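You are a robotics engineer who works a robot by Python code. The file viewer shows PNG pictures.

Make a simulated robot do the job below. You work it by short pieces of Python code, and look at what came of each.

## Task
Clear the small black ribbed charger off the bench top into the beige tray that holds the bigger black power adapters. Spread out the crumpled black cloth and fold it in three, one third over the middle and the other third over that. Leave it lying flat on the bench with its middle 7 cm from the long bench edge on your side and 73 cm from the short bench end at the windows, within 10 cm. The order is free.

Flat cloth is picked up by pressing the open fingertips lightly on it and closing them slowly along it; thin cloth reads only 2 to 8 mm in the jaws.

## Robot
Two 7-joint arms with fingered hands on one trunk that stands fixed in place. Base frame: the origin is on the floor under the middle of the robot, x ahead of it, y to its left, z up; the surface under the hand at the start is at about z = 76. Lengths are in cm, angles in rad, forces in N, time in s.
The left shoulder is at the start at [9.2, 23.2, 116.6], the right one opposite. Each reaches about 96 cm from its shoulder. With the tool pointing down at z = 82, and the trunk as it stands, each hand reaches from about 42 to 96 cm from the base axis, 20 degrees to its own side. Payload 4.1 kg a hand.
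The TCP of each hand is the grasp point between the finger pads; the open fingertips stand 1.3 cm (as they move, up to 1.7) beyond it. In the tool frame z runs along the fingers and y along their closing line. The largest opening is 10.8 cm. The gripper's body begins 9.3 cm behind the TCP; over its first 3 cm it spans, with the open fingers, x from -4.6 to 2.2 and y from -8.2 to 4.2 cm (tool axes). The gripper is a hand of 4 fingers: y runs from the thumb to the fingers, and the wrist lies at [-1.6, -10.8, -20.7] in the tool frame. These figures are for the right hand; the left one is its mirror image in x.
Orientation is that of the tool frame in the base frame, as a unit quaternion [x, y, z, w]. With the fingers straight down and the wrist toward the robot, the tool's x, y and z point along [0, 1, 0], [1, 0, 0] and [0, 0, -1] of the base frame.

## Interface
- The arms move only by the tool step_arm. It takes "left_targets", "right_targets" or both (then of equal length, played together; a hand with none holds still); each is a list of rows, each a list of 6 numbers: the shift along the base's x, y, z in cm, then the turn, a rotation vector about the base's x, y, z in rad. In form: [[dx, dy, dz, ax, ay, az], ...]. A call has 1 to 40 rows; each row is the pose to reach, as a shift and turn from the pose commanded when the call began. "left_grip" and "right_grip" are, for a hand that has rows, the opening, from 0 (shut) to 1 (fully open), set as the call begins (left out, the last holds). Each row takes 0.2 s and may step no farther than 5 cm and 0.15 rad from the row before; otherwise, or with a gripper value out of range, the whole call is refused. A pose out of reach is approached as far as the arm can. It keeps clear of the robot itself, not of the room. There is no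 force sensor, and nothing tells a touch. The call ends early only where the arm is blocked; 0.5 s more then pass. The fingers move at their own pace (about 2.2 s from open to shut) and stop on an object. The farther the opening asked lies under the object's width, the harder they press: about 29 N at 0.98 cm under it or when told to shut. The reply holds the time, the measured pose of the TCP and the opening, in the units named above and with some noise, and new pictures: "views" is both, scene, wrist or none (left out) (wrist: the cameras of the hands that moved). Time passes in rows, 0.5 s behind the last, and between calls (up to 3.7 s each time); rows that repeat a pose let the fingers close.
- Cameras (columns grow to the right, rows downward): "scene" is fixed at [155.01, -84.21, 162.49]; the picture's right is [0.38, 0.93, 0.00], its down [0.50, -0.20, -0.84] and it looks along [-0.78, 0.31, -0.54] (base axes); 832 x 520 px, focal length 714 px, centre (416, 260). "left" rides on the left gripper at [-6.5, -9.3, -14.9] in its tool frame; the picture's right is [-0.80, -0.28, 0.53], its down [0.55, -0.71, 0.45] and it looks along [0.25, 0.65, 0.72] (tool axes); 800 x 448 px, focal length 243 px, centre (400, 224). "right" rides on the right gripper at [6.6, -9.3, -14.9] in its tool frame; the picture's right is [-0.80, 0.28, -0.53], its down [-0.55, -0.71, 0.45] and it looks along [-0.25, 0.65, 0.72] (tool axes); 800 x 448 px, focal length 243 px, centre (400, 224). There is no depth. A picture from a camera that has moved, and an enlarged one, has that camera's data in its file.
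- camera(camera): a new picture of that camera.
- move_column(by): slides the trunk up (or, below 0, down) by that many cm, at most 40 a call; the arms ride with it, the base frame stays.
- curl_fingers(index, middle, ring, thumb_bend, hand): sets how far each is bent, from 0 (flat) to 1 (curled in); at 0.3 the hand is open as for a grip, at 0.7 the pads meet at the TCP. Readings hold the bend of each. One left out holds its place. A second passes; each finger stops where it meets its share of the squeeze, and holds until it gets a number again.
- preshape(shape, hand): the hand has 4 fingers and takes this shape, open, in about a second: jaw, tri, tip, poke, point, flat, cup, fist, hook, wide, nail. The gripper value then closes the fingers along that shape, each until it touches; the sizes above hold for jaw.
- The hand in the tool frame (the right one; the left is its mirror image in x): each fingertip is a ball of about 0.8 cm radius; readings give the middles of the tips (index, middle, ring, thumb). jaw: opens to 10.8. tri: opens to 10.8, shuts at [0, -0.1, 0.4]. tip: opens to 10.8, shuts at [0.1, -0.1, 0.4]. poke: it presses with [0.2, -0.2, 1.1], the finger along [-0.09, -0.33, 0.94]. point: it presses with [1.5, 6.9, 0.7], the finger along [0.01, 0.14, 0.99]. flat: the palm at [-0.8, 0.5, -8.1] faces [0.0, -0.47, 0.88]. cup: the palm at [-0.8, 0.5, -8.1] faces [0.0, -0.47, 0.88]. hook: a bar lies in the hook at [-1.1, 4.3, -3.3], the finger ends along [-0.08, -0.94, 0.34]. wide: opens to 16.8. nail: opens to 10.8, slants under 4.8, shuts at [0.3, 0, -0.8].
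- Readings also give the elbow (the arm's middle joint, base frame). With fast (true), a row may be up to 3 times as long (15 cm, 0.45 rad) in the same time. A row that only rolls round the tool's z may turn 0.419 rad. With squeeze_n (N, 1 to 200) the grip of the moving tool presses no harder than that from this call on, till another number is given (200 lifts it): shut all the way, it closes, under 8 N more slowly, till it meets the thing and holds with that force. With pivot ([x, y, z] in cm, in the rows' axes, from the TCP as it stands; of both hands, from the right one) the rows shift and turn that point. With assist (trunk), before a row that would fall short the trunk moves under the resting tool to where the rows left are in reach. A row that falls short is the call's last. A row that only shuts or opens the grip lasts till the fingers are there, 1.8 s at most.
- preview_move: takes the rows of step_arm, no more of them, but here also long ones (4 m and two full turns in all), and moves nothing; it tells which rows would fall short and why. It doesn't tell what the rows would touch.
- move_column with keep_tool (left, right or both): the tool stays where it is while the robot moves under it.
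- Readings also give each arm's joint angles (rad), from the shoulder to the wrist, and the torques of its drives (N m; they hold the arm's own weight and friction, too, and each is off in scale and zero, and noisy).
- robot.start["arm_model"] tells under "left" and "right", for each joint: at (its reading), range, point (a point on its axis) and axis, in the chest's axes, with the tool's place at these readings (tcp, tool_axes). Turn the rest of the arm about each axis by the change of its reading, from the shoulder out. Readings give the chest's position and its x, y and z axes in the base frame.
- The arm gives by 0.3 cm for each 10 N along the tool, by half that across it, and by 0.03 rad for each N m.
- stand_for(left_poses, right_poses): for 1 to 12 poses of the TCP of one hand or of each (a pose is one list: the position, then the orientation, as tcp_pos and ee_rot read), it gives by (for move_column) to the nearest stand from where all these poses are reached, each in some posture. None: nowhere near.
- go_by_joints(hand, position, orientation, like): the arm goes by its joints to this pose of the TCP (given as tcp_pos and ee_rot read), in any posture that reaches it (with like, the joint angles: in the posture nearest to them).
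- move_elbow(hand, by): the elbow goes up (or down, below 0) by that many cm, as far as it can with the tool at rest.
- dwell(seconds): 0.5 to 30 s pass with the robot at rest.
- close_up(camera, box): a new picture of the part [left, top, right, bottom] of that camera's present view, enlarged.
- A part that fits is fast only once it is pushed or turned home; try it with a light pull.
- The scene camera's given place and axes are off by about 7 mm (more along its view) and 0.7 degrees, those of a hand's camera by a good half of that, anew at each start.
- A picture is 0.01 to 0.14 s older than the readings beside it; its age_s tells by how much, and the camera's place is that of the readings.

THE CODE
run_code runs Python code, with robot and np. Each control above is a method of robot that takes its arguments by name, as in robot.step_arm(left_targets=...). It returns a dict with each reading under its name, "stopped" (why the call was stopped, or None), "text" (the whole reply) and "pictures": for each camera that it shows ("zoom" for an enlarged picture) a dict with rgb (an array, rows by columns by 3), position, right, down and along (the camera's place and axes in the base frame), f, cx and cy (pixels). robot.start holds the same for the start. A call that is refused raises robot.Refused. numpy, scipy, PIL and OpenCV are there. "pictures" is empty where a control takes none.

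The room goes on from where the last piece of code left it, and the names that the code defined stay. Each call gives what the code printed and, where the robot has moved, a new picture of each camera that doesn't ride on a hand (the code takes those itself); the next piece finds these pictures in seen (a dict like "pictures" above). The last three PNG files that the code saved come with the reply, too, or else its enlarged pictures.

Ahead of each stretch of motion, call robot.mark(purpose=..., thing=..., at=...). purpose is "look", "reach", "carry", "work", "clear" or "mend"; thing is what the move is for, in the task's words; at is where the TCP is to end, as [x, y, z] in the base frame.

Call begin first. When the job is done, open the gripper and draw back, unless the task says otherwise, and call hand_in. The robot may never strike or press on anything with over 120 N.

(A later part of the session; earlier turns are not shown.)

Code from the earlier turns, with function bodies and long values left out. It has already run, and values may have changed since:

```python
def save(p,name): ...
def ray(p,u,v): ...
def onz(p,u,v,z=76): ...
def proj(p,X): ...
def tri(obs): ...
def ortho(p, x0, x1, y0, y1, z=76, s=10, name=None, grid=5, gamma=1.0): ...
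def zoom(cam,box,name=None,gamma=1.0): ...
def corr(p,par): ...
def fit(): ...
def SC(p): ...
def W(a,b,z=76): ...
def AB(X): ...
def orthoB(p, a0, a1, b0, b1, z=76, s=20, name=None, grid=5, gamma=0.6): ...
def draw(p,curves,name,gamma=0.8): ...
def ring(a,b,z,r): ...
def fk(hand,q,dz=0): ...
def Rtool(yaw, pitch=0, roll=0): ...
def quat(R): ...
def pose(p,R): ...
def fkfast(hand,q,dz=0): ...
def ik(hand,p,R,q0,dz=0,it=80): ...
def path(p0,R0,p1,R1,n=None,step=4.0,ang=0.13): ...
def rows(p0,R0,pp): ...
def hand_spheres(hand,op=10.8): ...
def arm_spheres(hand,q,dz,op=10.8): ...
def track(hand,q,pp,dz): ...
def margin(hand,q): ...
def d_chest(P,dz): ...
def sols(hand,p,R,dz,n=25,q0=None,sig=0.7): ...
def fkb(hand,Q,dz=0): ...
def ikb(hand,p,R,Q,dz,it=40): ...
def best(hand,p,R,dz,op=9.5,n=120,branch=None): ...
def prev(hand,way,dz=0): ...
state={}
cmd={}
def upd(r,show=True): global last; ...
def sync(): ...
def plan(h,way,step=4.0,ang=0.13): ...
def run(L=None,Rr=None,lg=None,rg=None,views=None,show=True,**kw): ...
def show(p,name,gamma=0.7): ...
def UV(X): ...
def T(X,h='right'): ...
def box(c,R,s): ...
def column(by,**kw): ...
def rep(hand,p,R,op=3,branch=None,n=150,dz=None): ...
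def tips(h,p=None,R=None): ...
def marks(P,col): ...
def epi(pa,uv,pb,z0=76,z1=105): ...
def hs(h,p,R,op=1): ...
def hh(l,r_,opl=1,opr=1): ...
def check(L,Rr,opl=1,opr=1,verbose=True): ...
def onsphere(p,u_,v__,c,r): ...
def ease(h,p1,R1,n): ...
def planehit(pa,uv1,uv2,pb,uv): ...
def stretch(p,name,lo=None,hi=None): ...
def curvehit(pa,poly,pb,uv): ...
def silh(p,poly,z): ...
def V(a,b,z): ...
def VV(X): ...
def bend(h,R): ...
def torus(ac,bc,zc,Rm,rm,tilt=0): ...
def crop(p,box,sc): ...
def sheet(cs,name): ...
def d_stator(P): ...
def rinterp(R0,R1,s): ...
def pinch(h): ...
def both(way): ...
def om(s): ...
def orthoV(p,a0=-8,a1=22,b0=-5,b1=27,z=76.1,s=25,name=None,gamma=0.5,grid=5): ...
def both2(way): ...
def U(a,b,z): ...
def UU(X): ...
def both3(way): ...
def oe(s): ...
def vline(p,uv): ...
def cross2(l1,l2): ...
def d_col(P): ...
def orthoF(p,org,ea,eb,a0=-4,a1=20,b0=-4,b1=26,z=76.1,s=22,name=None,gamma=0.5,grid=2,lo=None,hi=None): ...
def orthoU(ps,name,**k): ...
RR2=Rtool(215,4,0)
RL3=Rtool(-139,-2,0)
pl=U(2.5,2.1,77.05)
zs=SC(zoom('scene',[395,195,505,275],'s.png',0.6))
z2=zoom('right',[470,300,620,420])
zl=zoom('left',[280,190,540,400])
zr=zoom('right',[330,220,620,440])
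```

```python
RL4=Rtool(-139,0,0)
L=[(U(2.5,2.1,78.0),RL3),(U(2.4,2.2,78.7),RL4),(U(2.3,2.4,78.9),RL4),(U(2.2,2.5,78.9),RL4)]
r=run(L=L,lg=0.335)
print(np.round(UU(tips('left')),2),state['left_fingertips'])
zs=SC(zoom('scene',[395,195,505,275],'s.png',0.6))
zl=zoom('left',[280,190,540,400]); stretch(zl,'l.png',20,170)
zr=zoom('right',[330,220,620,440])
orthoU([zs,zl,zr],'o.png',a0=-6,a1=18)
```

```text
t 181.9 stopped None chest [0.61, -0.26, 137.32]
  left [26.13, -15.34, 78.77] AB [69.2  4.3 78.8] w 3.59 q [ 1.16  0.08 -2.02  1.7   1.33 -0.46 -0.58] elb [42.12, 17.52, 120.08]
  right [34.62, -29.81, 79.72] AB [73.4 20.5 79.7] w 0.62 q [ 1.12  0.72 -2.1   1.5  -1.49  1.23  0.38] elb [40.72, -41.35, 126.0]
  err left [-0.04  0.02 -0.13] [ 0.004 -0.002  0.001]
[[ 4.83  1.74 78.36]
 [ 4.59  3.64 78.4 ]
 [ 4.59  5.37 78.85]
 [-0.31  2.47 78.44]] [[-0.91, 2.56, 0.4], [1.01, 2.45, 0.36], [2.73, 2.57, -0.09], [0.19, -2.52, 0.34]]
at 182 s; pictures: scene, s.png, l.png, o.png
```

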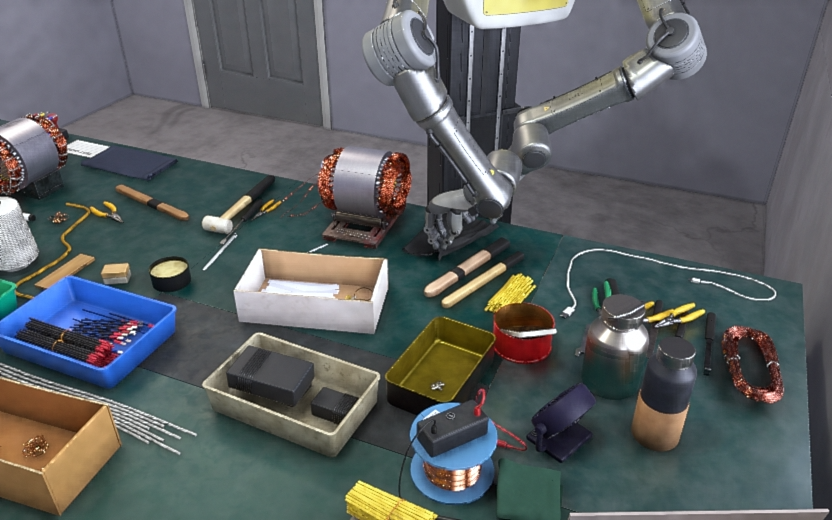

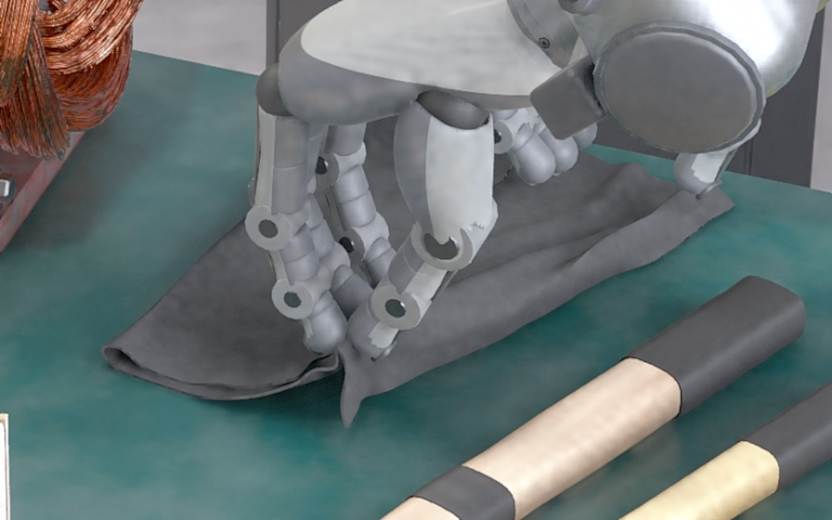

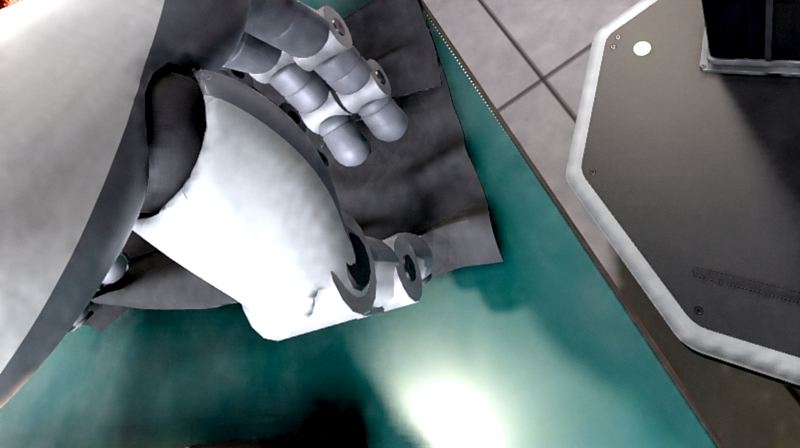

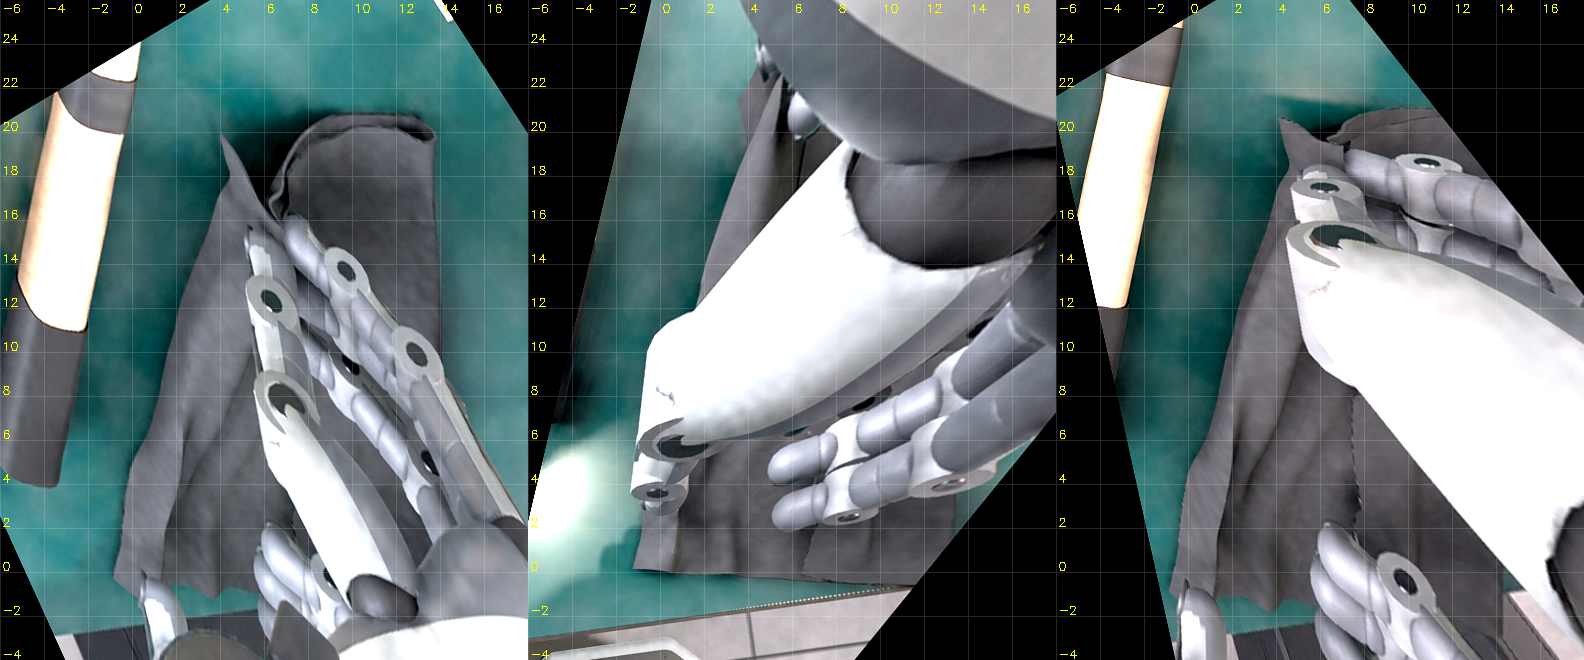

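```python
RL4=Rtool(-141,-1,2)
pl=U(1.75,3.3,77.1)
L=[(U(2.0,2.9,78.5),RL4),(U(1.8,3.2,77.9),RL4),(U(1.75,3.3,77.4),RL4),(pl,RL4)]
print(hh((pl,RL4),cmd['right'],0.3,0.1))
r=run(L=L,lg=0.275)
print(np.round(UU(tips('left')),2),state['left_fingertips'])
zl=zoom('left',[330,210,510,360]); stretch(zl,'l.png',20,170)
z2=zoom('right',[470,300,620,420]); stretch(z2,'r2.png',20,170)
```

```text
3.2490094903135587
t 183.2 stopped None chest [0.53, -0.19, 137.34]
  left [26.93, -15.72, 77.2] AB [68.9  5.1 77.2] w 2.9 q [ 1.17  0.02 -2.01  1.59  1.56 -0.49 -0.78] elb [41.5, 15.1, 120.07]
  right [34.6, -29.8, 79.72] AB [73.4 20.5 79.7] w 0.62 q [ 1.12  0.72 -2.1   1.51 -1.49  1.23  0.38] elb [40.72, -41.35, 126.0]
  err left [-0.08  0.01  0.1 ] [-0.001  0.005 -0.001]
[[ 4.02  2.38 76.79]
 [ 3.96  4.21 76.73]
 [ 3.91  6.12 77.05]
 [-0.47  3.23 76.95]] [[-0.93, 2.19, 0.42], [0.91, 2.19, 0.41], [2.8, 2.2, 0.02], [0.07, -2.27, 0.28]]
at 183 s; pictures: scene, l.png, r2.png
```

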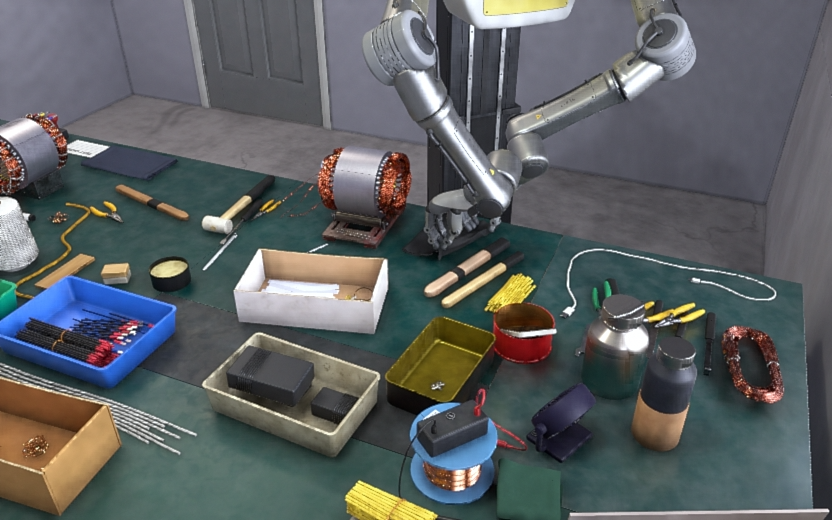

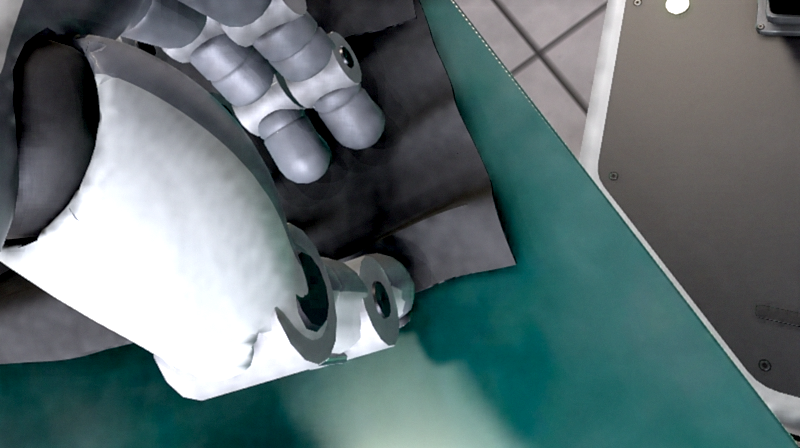

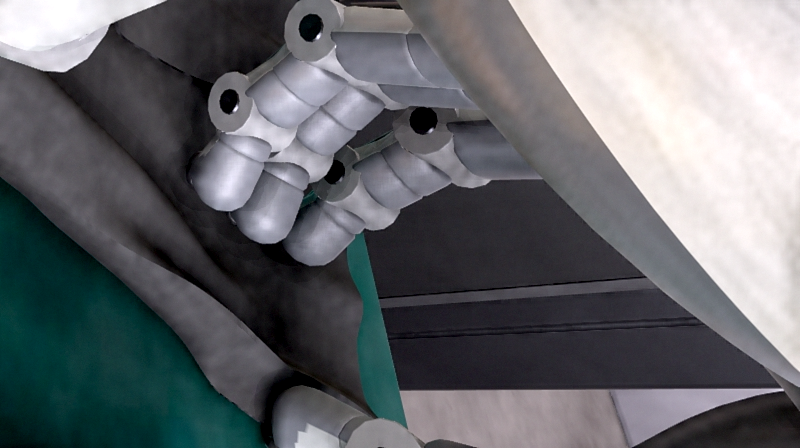

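```python
r=run(L=[(pl,RL4)]*4,lg=0.0,squeeze_n=22)
print(np.round(UU(tips('left')),2),state['left_fingertips'])
zs=SC(zoom('scene',[395,195,505,275],'s.png',0.6))
zl=zoom('left',[350,230,490,340]); stretch(zl,'l.png',20,170)
z2=zoom('right',[470,300,620,420]); stretch(z2,'r2.png',20,170)
```

```text
t 184.5 stopped None chest [0.35, -0.23, 137.22]
  left [26.77, -15.86, 77.35] AB [69.1  5.1 77.4] w 0.15 q [ 1.17  0.02 -2.01  1.59  1.56 -0.49 -0.78] elb [41.5, 15.1, 120.07]
  right [34.55, -29.87, 79.64] AB [73.5 20.5 79.6] w 0.62 q [ 1.12  0.72 -2.1   1.51 -1.49  1.23  0.38] elb [40.72, -41.35, 126.0]
  err left [-0.24 -0.13  0.25] [-0.001  0.005  0.001]
[[ 2.81  2.44 76.77]
 [ 3.84  4.25 76.9 ]
 [ 2.56  5.96 77.23]
 [ 1.36  3.11 76.99]] [[-0.83, 0.77, 0.6], [0.94, 1.86, 0.39], [2.68, 0.64, 0.01], [-0.12, -0.66, 0.37]]
at 185 s; pictures: scene, s.png, l.png, r2.png
```

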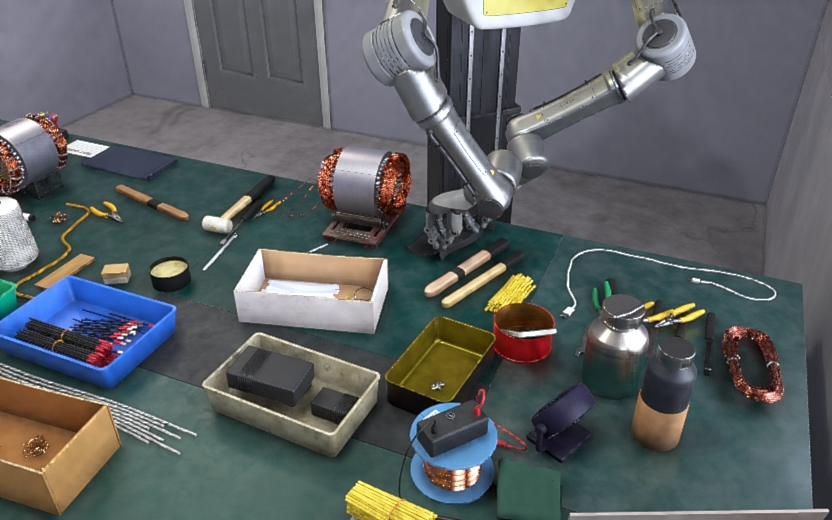

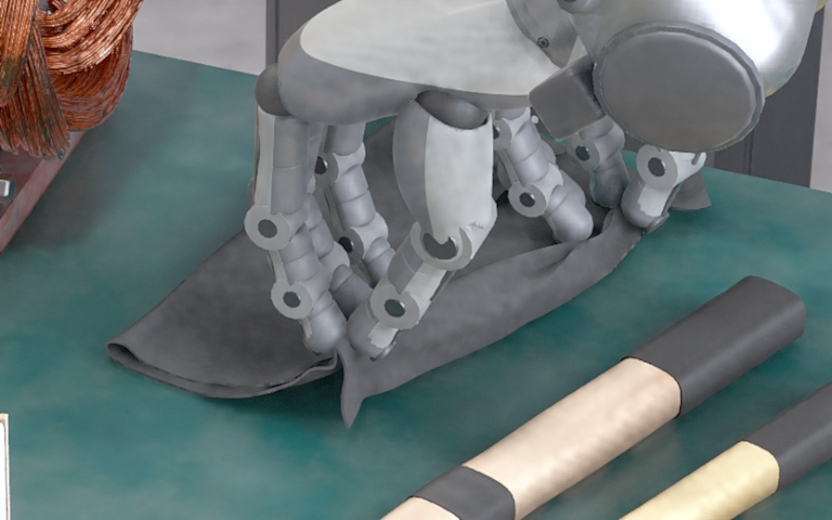

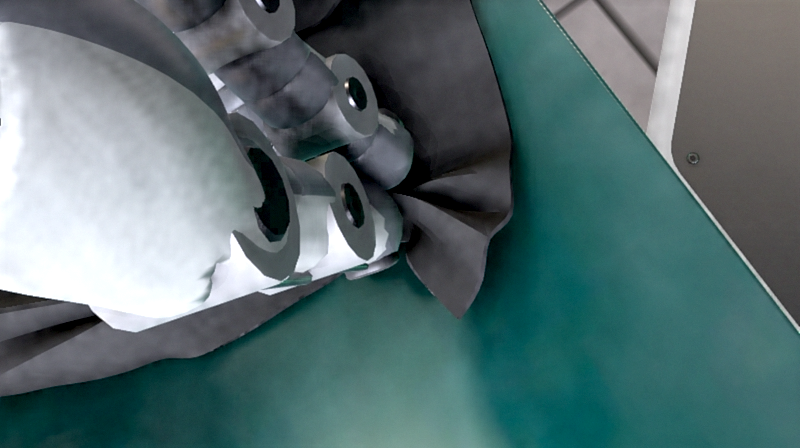

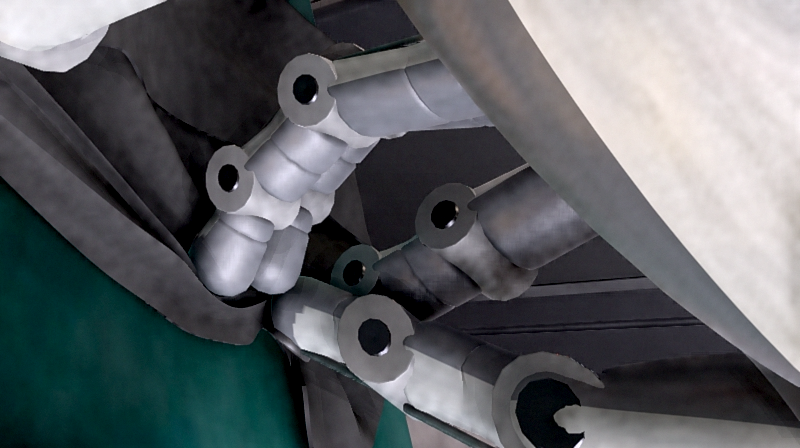

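```python
robot.mark(purpose='work',thing='black cloth',at=list(map(float,U(4.0,3.3,79.6))))
L=[(U(1.85,3.3,77.6),RL4),(U(2.2,3.3,78.3),RL4),(U(2.9,3.3,79.0),RL4),(U(3.9,3.3,79.6),RL4)]
r=run(L=L)
print(np.round(UU(tips('left')),2),state['left_fingertips'])
zs=SC(zoom('scene',[395,195,505,275],'s.png',0.6))
zl=zoom('left',[300,190,540,390]); stretch(zl,'l.png',20,170)
zr=zoom('right',[330,220,620,440]); stretch(zr,'r.png',20,170)
```

```text
t 186.5 stopped None chest [0.52, -0.18, 137.36]
  left [25.25, -17.2, 79.56] AB [71.1  5.  79.6] w 0.0 q [ 1.21  0.   -2.01  1.66  1.45 -0.48 -0.63] elb [42.11, 14.36, 121.3]
  right [34.57, -29.86, 79.64] AB [73.5 20.5 79.6] w 0.62 q [ 1.12  0.72 -2.1   1.51 -1.49  1.23  0.38] elb [40.66, -41.43, 126.21]
  err left [-0.04 -0.18 -0.04] [ 0.003  0.003 -0.001]
[[ 4.38  2.25 79.12]
 [ 4.93  4.49 79.34]
 [ 4.25  6.03 79.35]
 [ 4.54  3.08 79.52]] [[-1.16, 0.31, 0.48], [1.05, 0.93, 0.16], [2.61, 0.3, 0.1], [-0.35, 0.49, 0.05]]
at 187 s; pictures: scene, s.png, l.png, r.png
```

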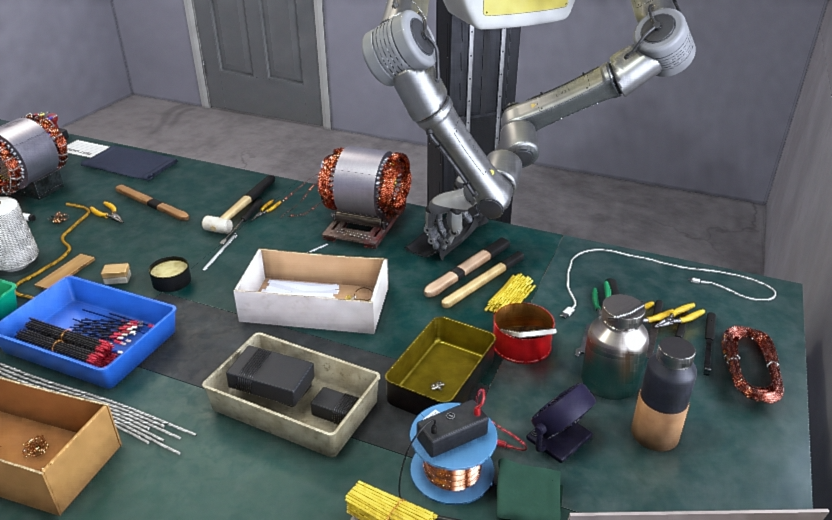

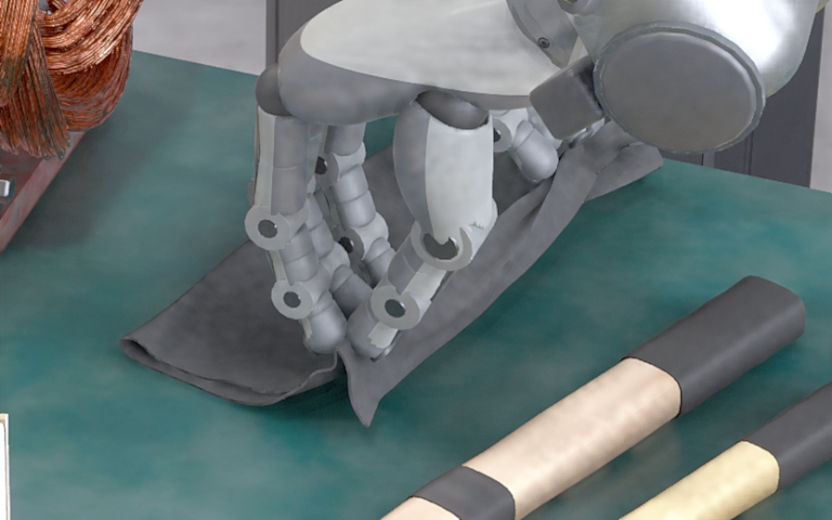

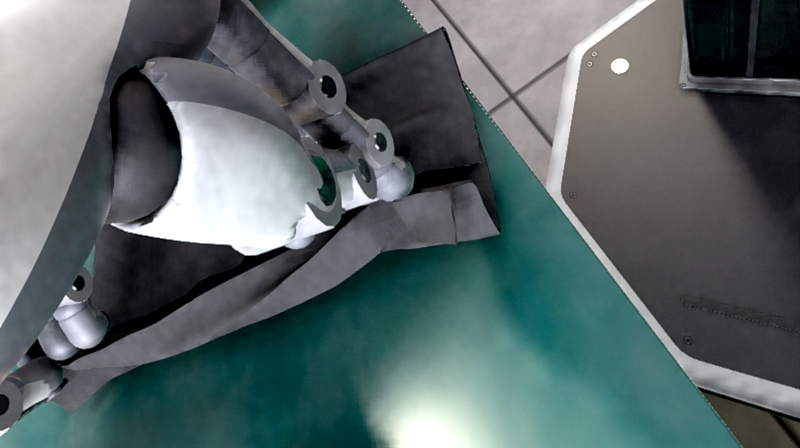

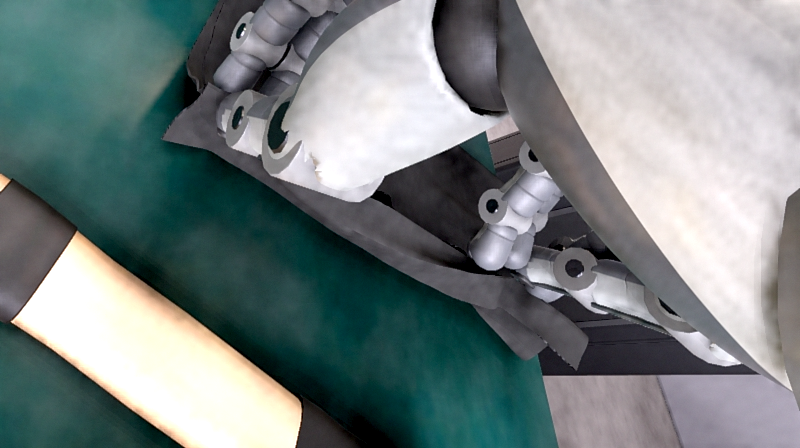

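```python
z1=SC(zoom('scene',[455,205,495,235])); stretch(z1,'s1.png',30,170)
z3=zoom('left',[360,240,470,320]); stretch(z3,'l2.png',15,150)
z2=zoom('right',[510,320,610,410]); stretch(z2,'r2.png',15,150)
```

```text
at 192 s; pictures: s1.png, l2.png, r2.png
```

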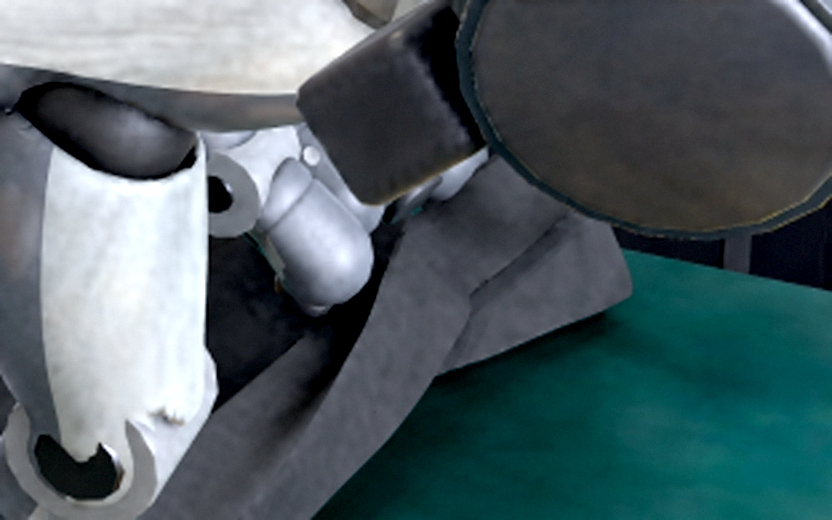

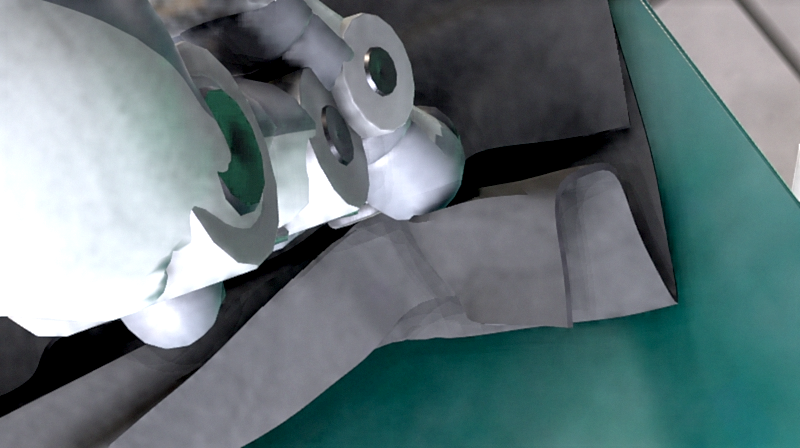

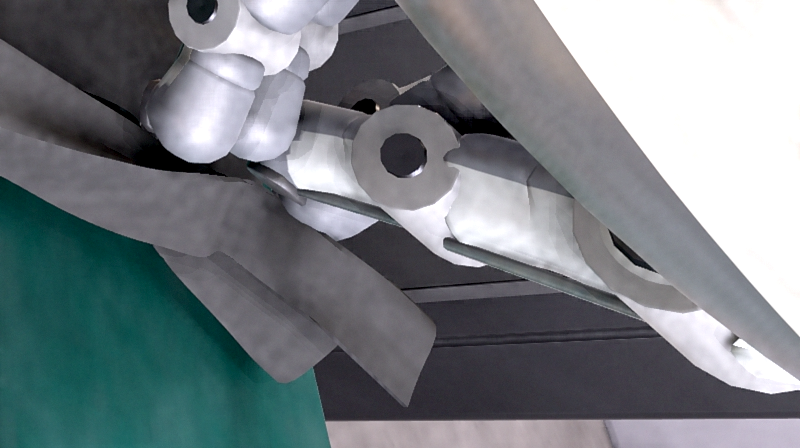

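```python
orthoU([zs,zl,zr],'o.png',a0=-2,a1=20)
z1=SC(zoom('scene',[402,228,458,268])); stretch(z1,'s1.png',30,150)
```

```text
at 194 s; pictures: o.png, s1.png
```

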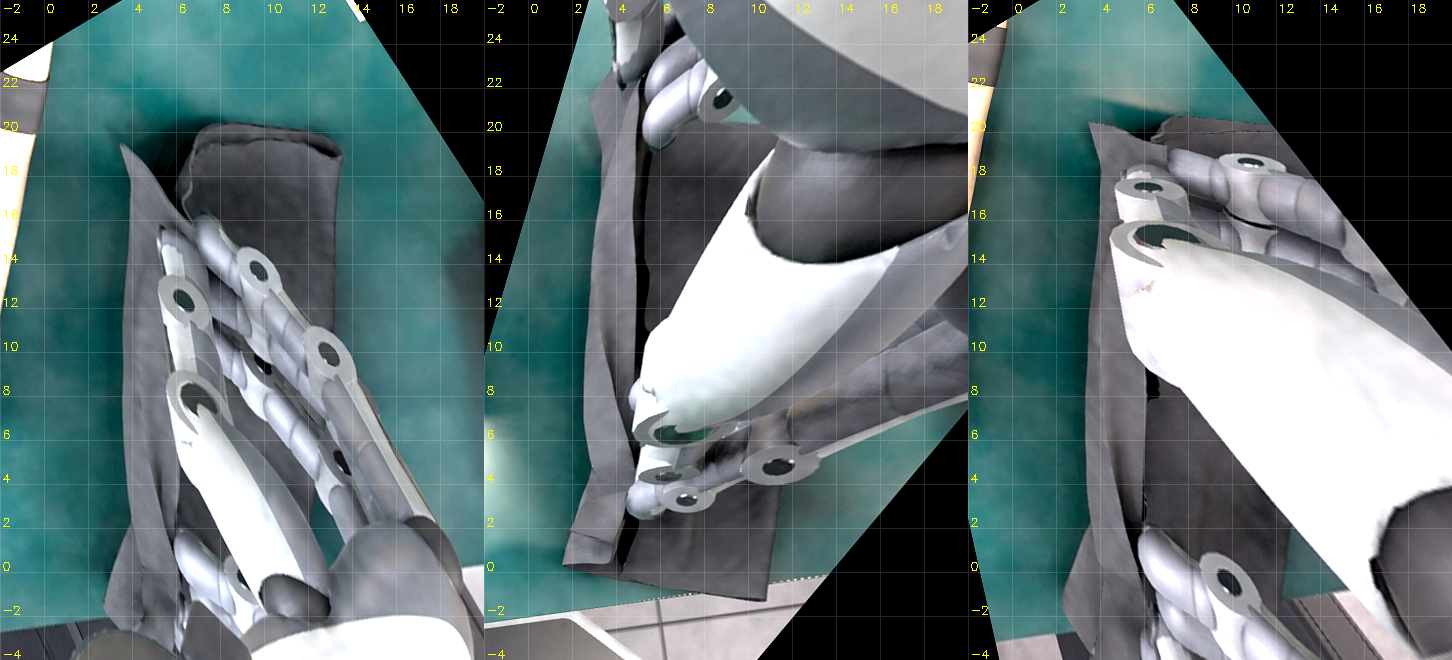

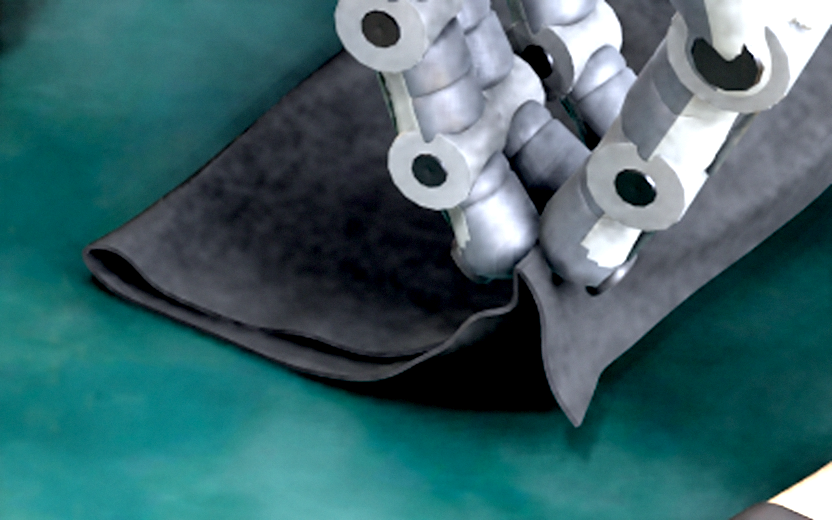

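```python
print(state['left_fingertips'])
robot.mark(purpose='work',thing='black cloth',at=list(map(float,U(7.4,2.95,78.7))))
RL5=Rtool(-142,4,2); RR5=Rtool(214,8,0)
Lw=[(4.6,3.25,79.75),(5.4,3.15,79.75),(6.2,3.1,79.5),(6.9,3.0,79.1),(7.4,2.95,78.7)]
Rw=[(4.9,19.15,79.65),(6.0,19.05,79.75),(7.1,18.95,79.5),(8.0,18.85,79.0),(8.7,18.8,78.45)]
L=[(U(*w),rinterp(RL4,RL5,(i+1)/5)) for i,w in enumerate(Lw)]
Rr=[(U(*w),rinterp(RR2,RR5,(i+1)/5)) for i,w in enumerate(Rw)]
if check(L,Rr,0.1,0.1):
    r=run(L=L,Rr=Rr)
    print(np.round(UU(tips('left')),2),np.round(UU(tips('right')),2))
    zs=SC(zoom('scene',[395,195,505,275],'s.png',0.6))
    zl=zoom('left',[300,190,540,390]); stretch(zl,'l.png',20,170)
    zr=zoom('right',[330,220,620,440]); stretch(zr,'r.png',20,170)
```

```text
[[-1.16, 0.31, 0.48], [1.05, 0.93, 0.16], [2.61, 0.3, 0.1], [-0.35, 0.49, 0.05]]
dist [15.9 15.9 15.9 15.9 15.9]
gap  [3.3 3.3 3.3 3.3 3.3]
statL [10.2  9.5  8.9  8.3  7.9]
statR [8.  7.1 6.1 5.3 4.7]
5 ['every row is in reach']
t 196.1 stopped None chest [0.51, -0.18, 137.37]
  left [22.27, -18.8, 78.76] AB [74.3  4.  78.8] w 0.0 q [ 1.12 -0.02 -1.98  1.61  1.52 -0.48 -0.75] elb [40.45, 14.16, 118.54]
  right [30.72, -32.25, 78.82] AB [77.9 19.5 78.8] w 0.62 q [ 1.08  0.74 -2.13  1.52 -1.5   1.23  0.41] elb [39.64, -42.14, 125.27]
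  err left [-0.01  0.05  0.06] [0.002 0.001 0.003]
  err right [-0.06  0.04  0.37] [ 0.    -0.002  0.001]
[[ 7.64  1.63 78.44]
 [ 8.14  3.94 78.66]
 [ 7.52  5.64 78.58]
 [ 8.06  2.47 78.69]] [[ 9.63 19.5  78.59]
 [ 9.41 17.64 78.55]
 [ 9.08 16.05 78.89]
 [ 8.24 18.99 78.64]]
at 197 s; pictures: scene, s.png, l.png, r.png
```

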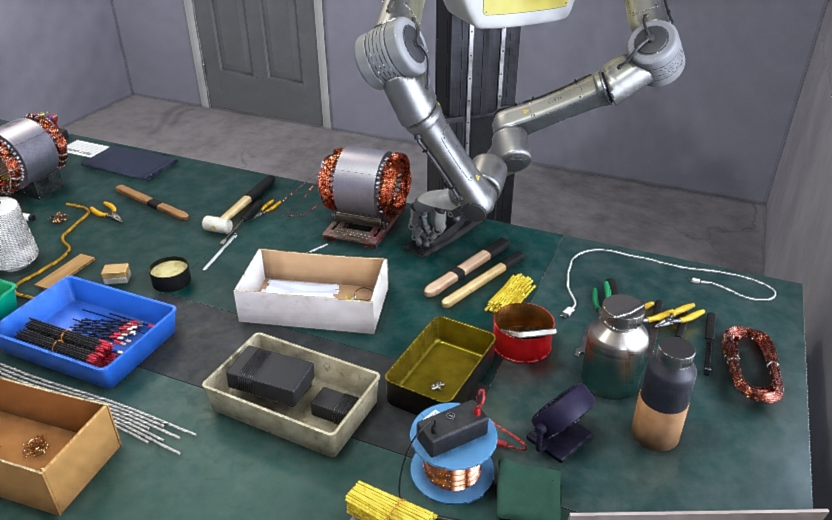

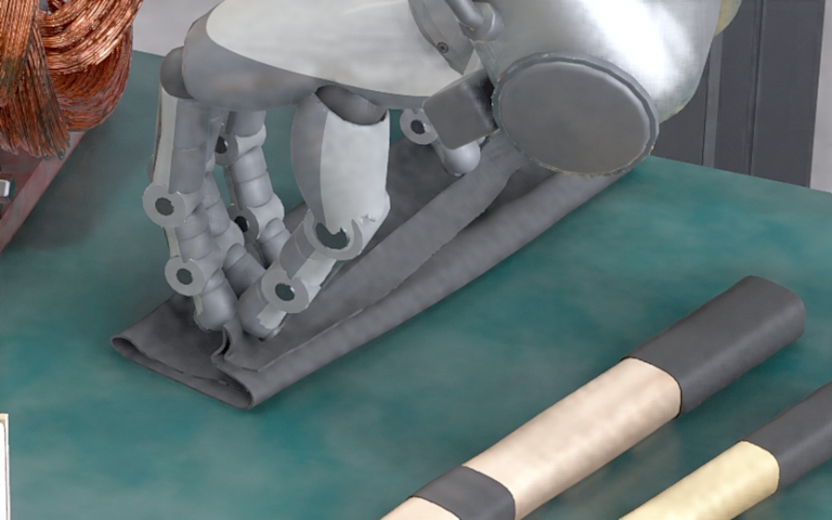

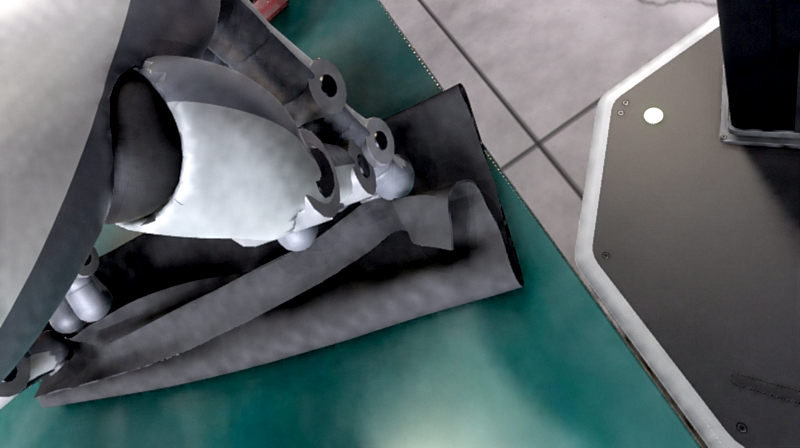

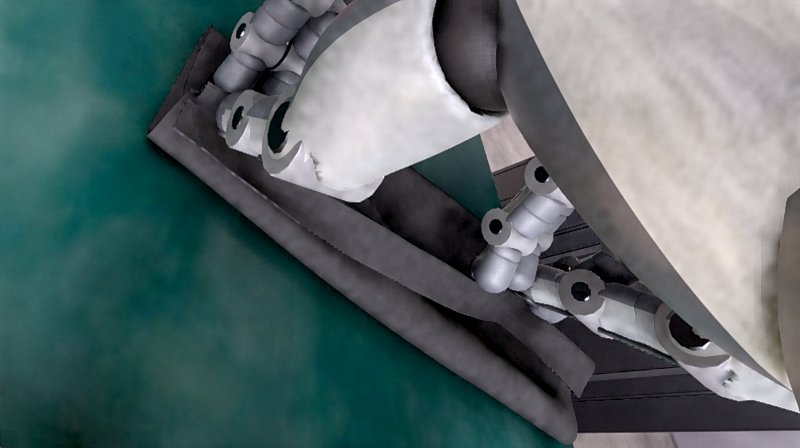

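```python
orthoU([zs,zl,zr],'o.png',a0=-2,a1=20,z=76.4)
z1=SC(zoom('scene',[404,228,452,262])); stretch(z1,'s1.png',30,150)
z3=zoom('left',[380,220,490,330]); stretch(z3,'l2.png',15,150)
```

```text
at 199 s; pictures: o.png, s1.png, l2.png
```

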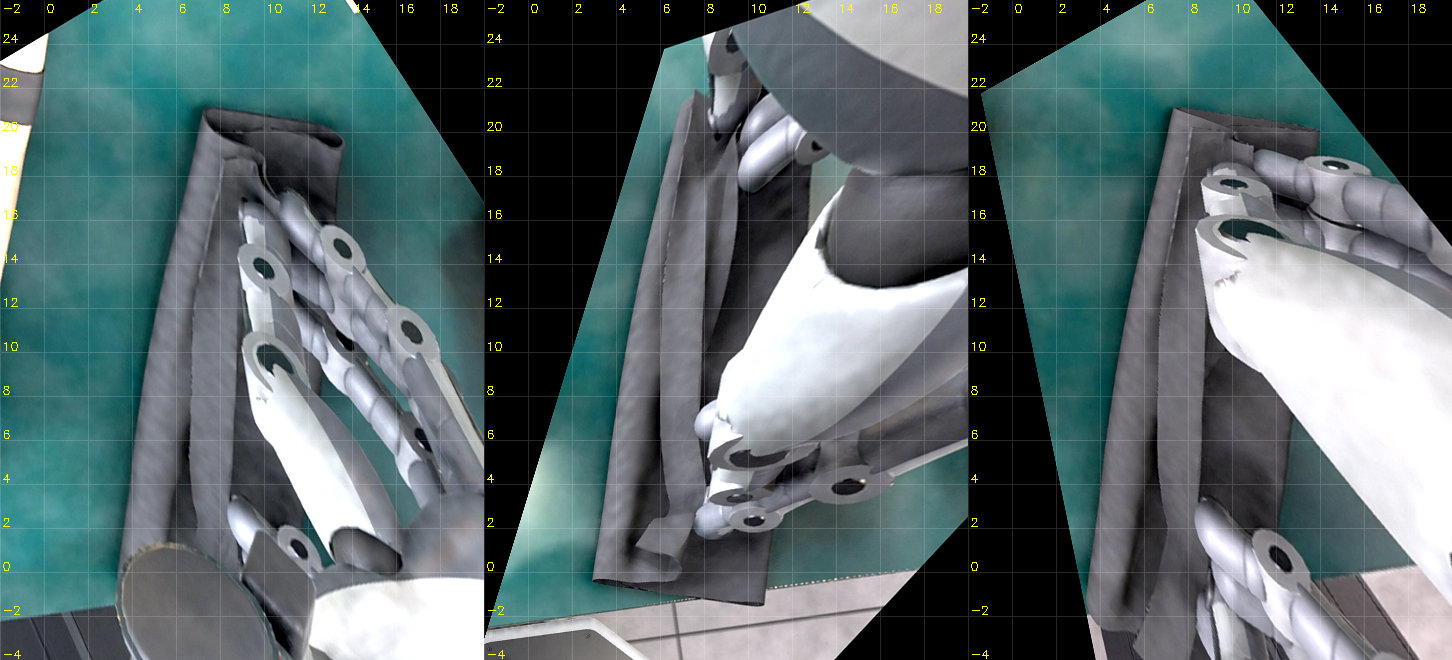

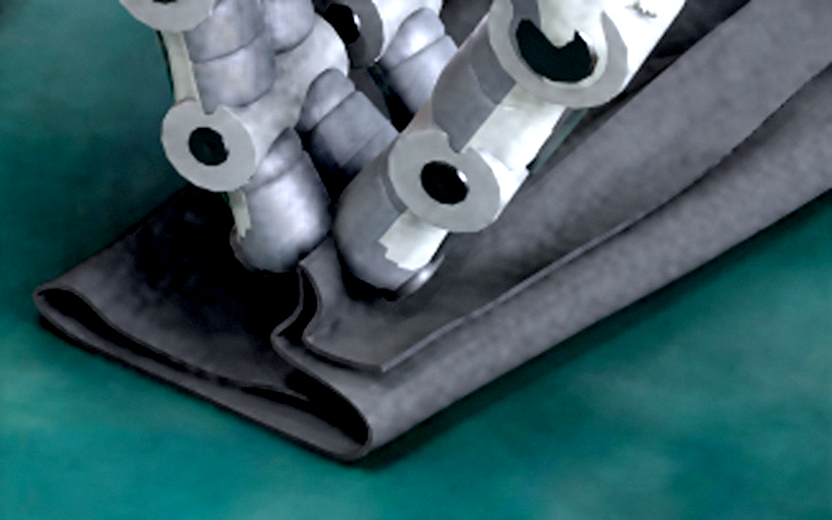

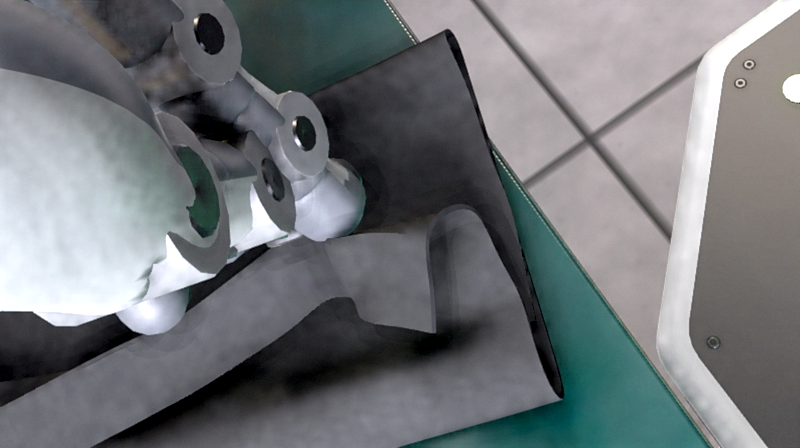

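```python
robot.mark(purpose='work',thing='black cloth',at=list(map(float,U(8.5,2.8,78.3))))
RR6=Rtool(213,10,0)
L=[(U(7.8,2.9,78.6),RL5),(U(8.2,2.85,78.45),RL5),(U(8.5,2.8,78.3),RL5)]
Rr=[(U(8.3,18.85,78.3),rinterp(RR5,RR6,.4)),(U(7.8,18.9,78.1),rinterp(RR5,RR6,.8)),(U(7.45,18.95,77.85),RR6)]
r=run(L=L,Rr=Rr)
print(np.round(UU(tips('left')),2),np.round(UU(tips('right')),2))
zs=SC(zoom('scene',[395,195,505,275]))
zl=zoom('left',[300,190,540,390]); stretch(zl,'l.png',20,170)
zr=zoom('right',[330,220,620,440])
z1=SC(zoom('scene',[404,228,452,262])); stretch(z1,'s1.png',30,150)
orthoU([zs,zl,zr],'o.png',a0=-2,a1=20,z=76.4)
```

```text
t 200.5 stopped None chest [0.48, -0.23, 137.33]
  left [21.3, -19.35, 78.32] AB [75.4  3.7 78.3] w 0.0 q [ 1.06 -0.02 -1.95  1.6   1.45 -0.54 -0.73] elb [39.22, 14.96, 116.9]
  right [31.78, -31.41, 78.04] AB [76.5 19.7 78. ] w 0.62 q [ 1.06  0.7  -2.12  1.44 -1.44  1.27  0.36] elb [39.77, -41.09, 123.84]
  err left [-0.01  0.04  0.02] [0.004 0.    0.005]
  err right [-0.09  0.25  0.19] [ 0.004  0.005 -0.002]
[[ 8.75  1.48 78.  ]
 [ 9.24  3.79 78.21]
 [ 8.62  5.5  78.14]
 [ 9.17  2.32 78.25]] [[ 8.3  19.44 77.83]
 [ 8.04 17.6  77.8 ]
 [ 7.67 16.01 78.14]
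 [ 6.9  18.96 77.84]]
at 201 s; pictures: scene, l.png, s1.png, o.png
```

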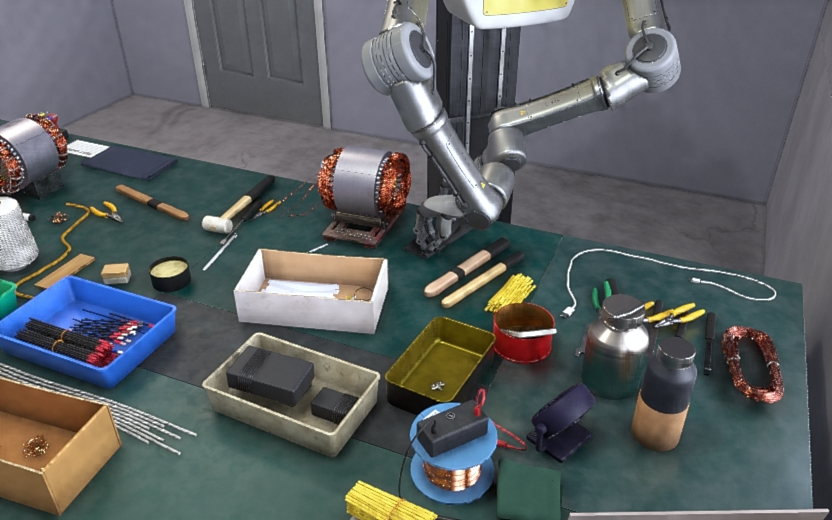

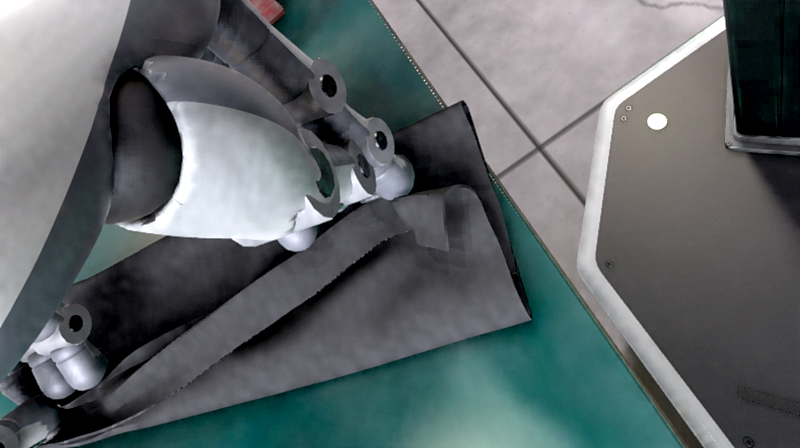

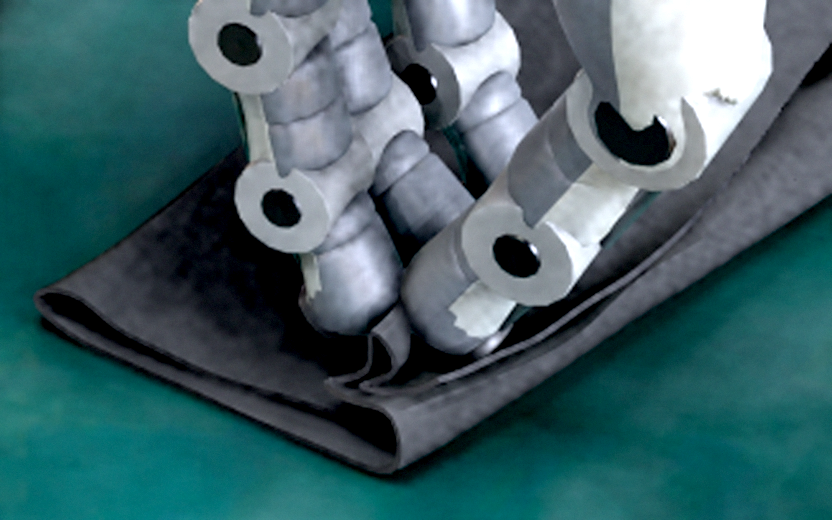

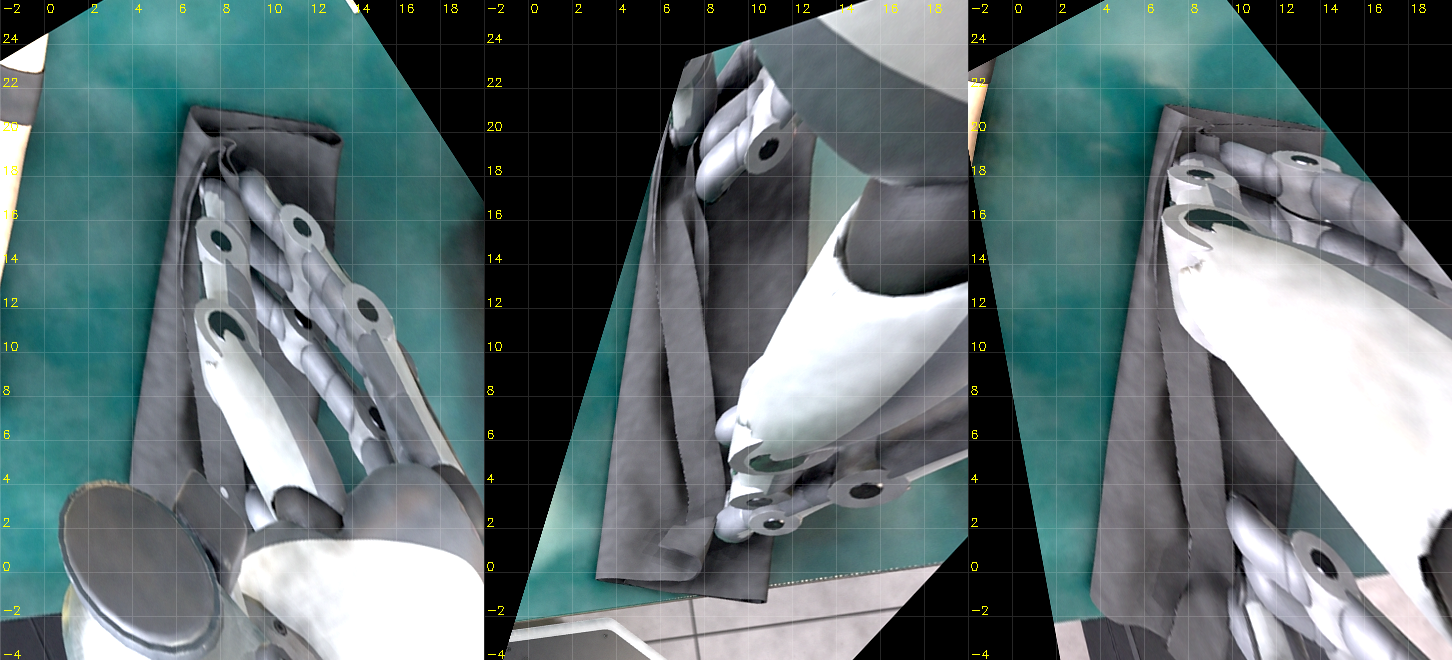

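```python
robot.mark(purpose='work',thing='black cloth',at=list(map(float,U(10.7,2.6,79.0))))
L=[(U(9.7,2.7,78.45),RL5),(U(10.4,2.65,78.7),RL5),(U(10.7,2.6,79.0),RL5)]
r=run(L=L,lg=0.16)
r=robot.curl_fingers(index=0.58,middle=0.58,ring=0.58,hand='right'); upd(r,True)
print(np.round(UU(tips('left')),2),np.round(UU(tips('right')),2),state['right_fingertips'])
zs=SC(zoom('scene',[395,195,505,275]))
zl=zoom('left',[300,190,540,390]); stretch(zl,'l.png',20,170)
zr=zoom('right',[330,220,620,440])
z1=SC(zoom('scene',[400,205,485,262])); stretch(z1,'s1.png',30,150)
orthoU([zs,zl,zr],'o.png',a0=-2,a1=20,z=76.4)
```

```text
t 202.0 stopped None chest [0.48, -0.22, 137.3]
  left [19.48, -20.63, 78.98] AB [77.6  3.3 79. ] w 1.59 q [ 0.99 -0.03 -1.9   1.62  1.35 -0.62 -0.67] elb [37.8, 14.87, 114.56]
  right [31.79, -31.41, 78.04] AB [76.5 19.7 78. ] w 0.62 q [ 1.07  0.7  -2.12  1.44 -1.44  1.27  0.36] elb [39.71, -41.4, 124.05]
  err left [ 0.04 -0.08 -0.02] [0.004 0.    0.005]
t 203.3 stopped None chest [0.47, -0.23, 137.3]
  left [19.48, -20.63, 78.97] AB [77.6  3.3 79. ] w 1.62 q [ 0.99 -0.03 -1.9   1.62  1.35 -0.62 -0.67] elb [37.8, 14.87, 114.56]
  right [31.78, -31.42, 78.04] AB [76.5 19.7 78. ] w 0.72 q [ 1.07  0.7  -2.12  1.44 -1.44  1.27  0.36] elb [39.71, -41.4, 124.05]
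[[12.46  1.78 78.72]
 [12.28  3.61 78.67]
 [12.35  5.34 79.  ]
 [ 9.01  2.69 78.47]] [[10.02 19.47 78.04]
 [ 9.69 17.52 78.13]
 [ 8.74 15.9  78.44]
 [ 7.71 19.17 78.38]] [[0.95, 2.54, 0.45], [-1.02, 2.37, 0.33], [-2.7, 1.6, -0.11], [0.48, 0.35, -0.29]]
at 203 s; pictures: scene, l.png, s1.png, o.png
```

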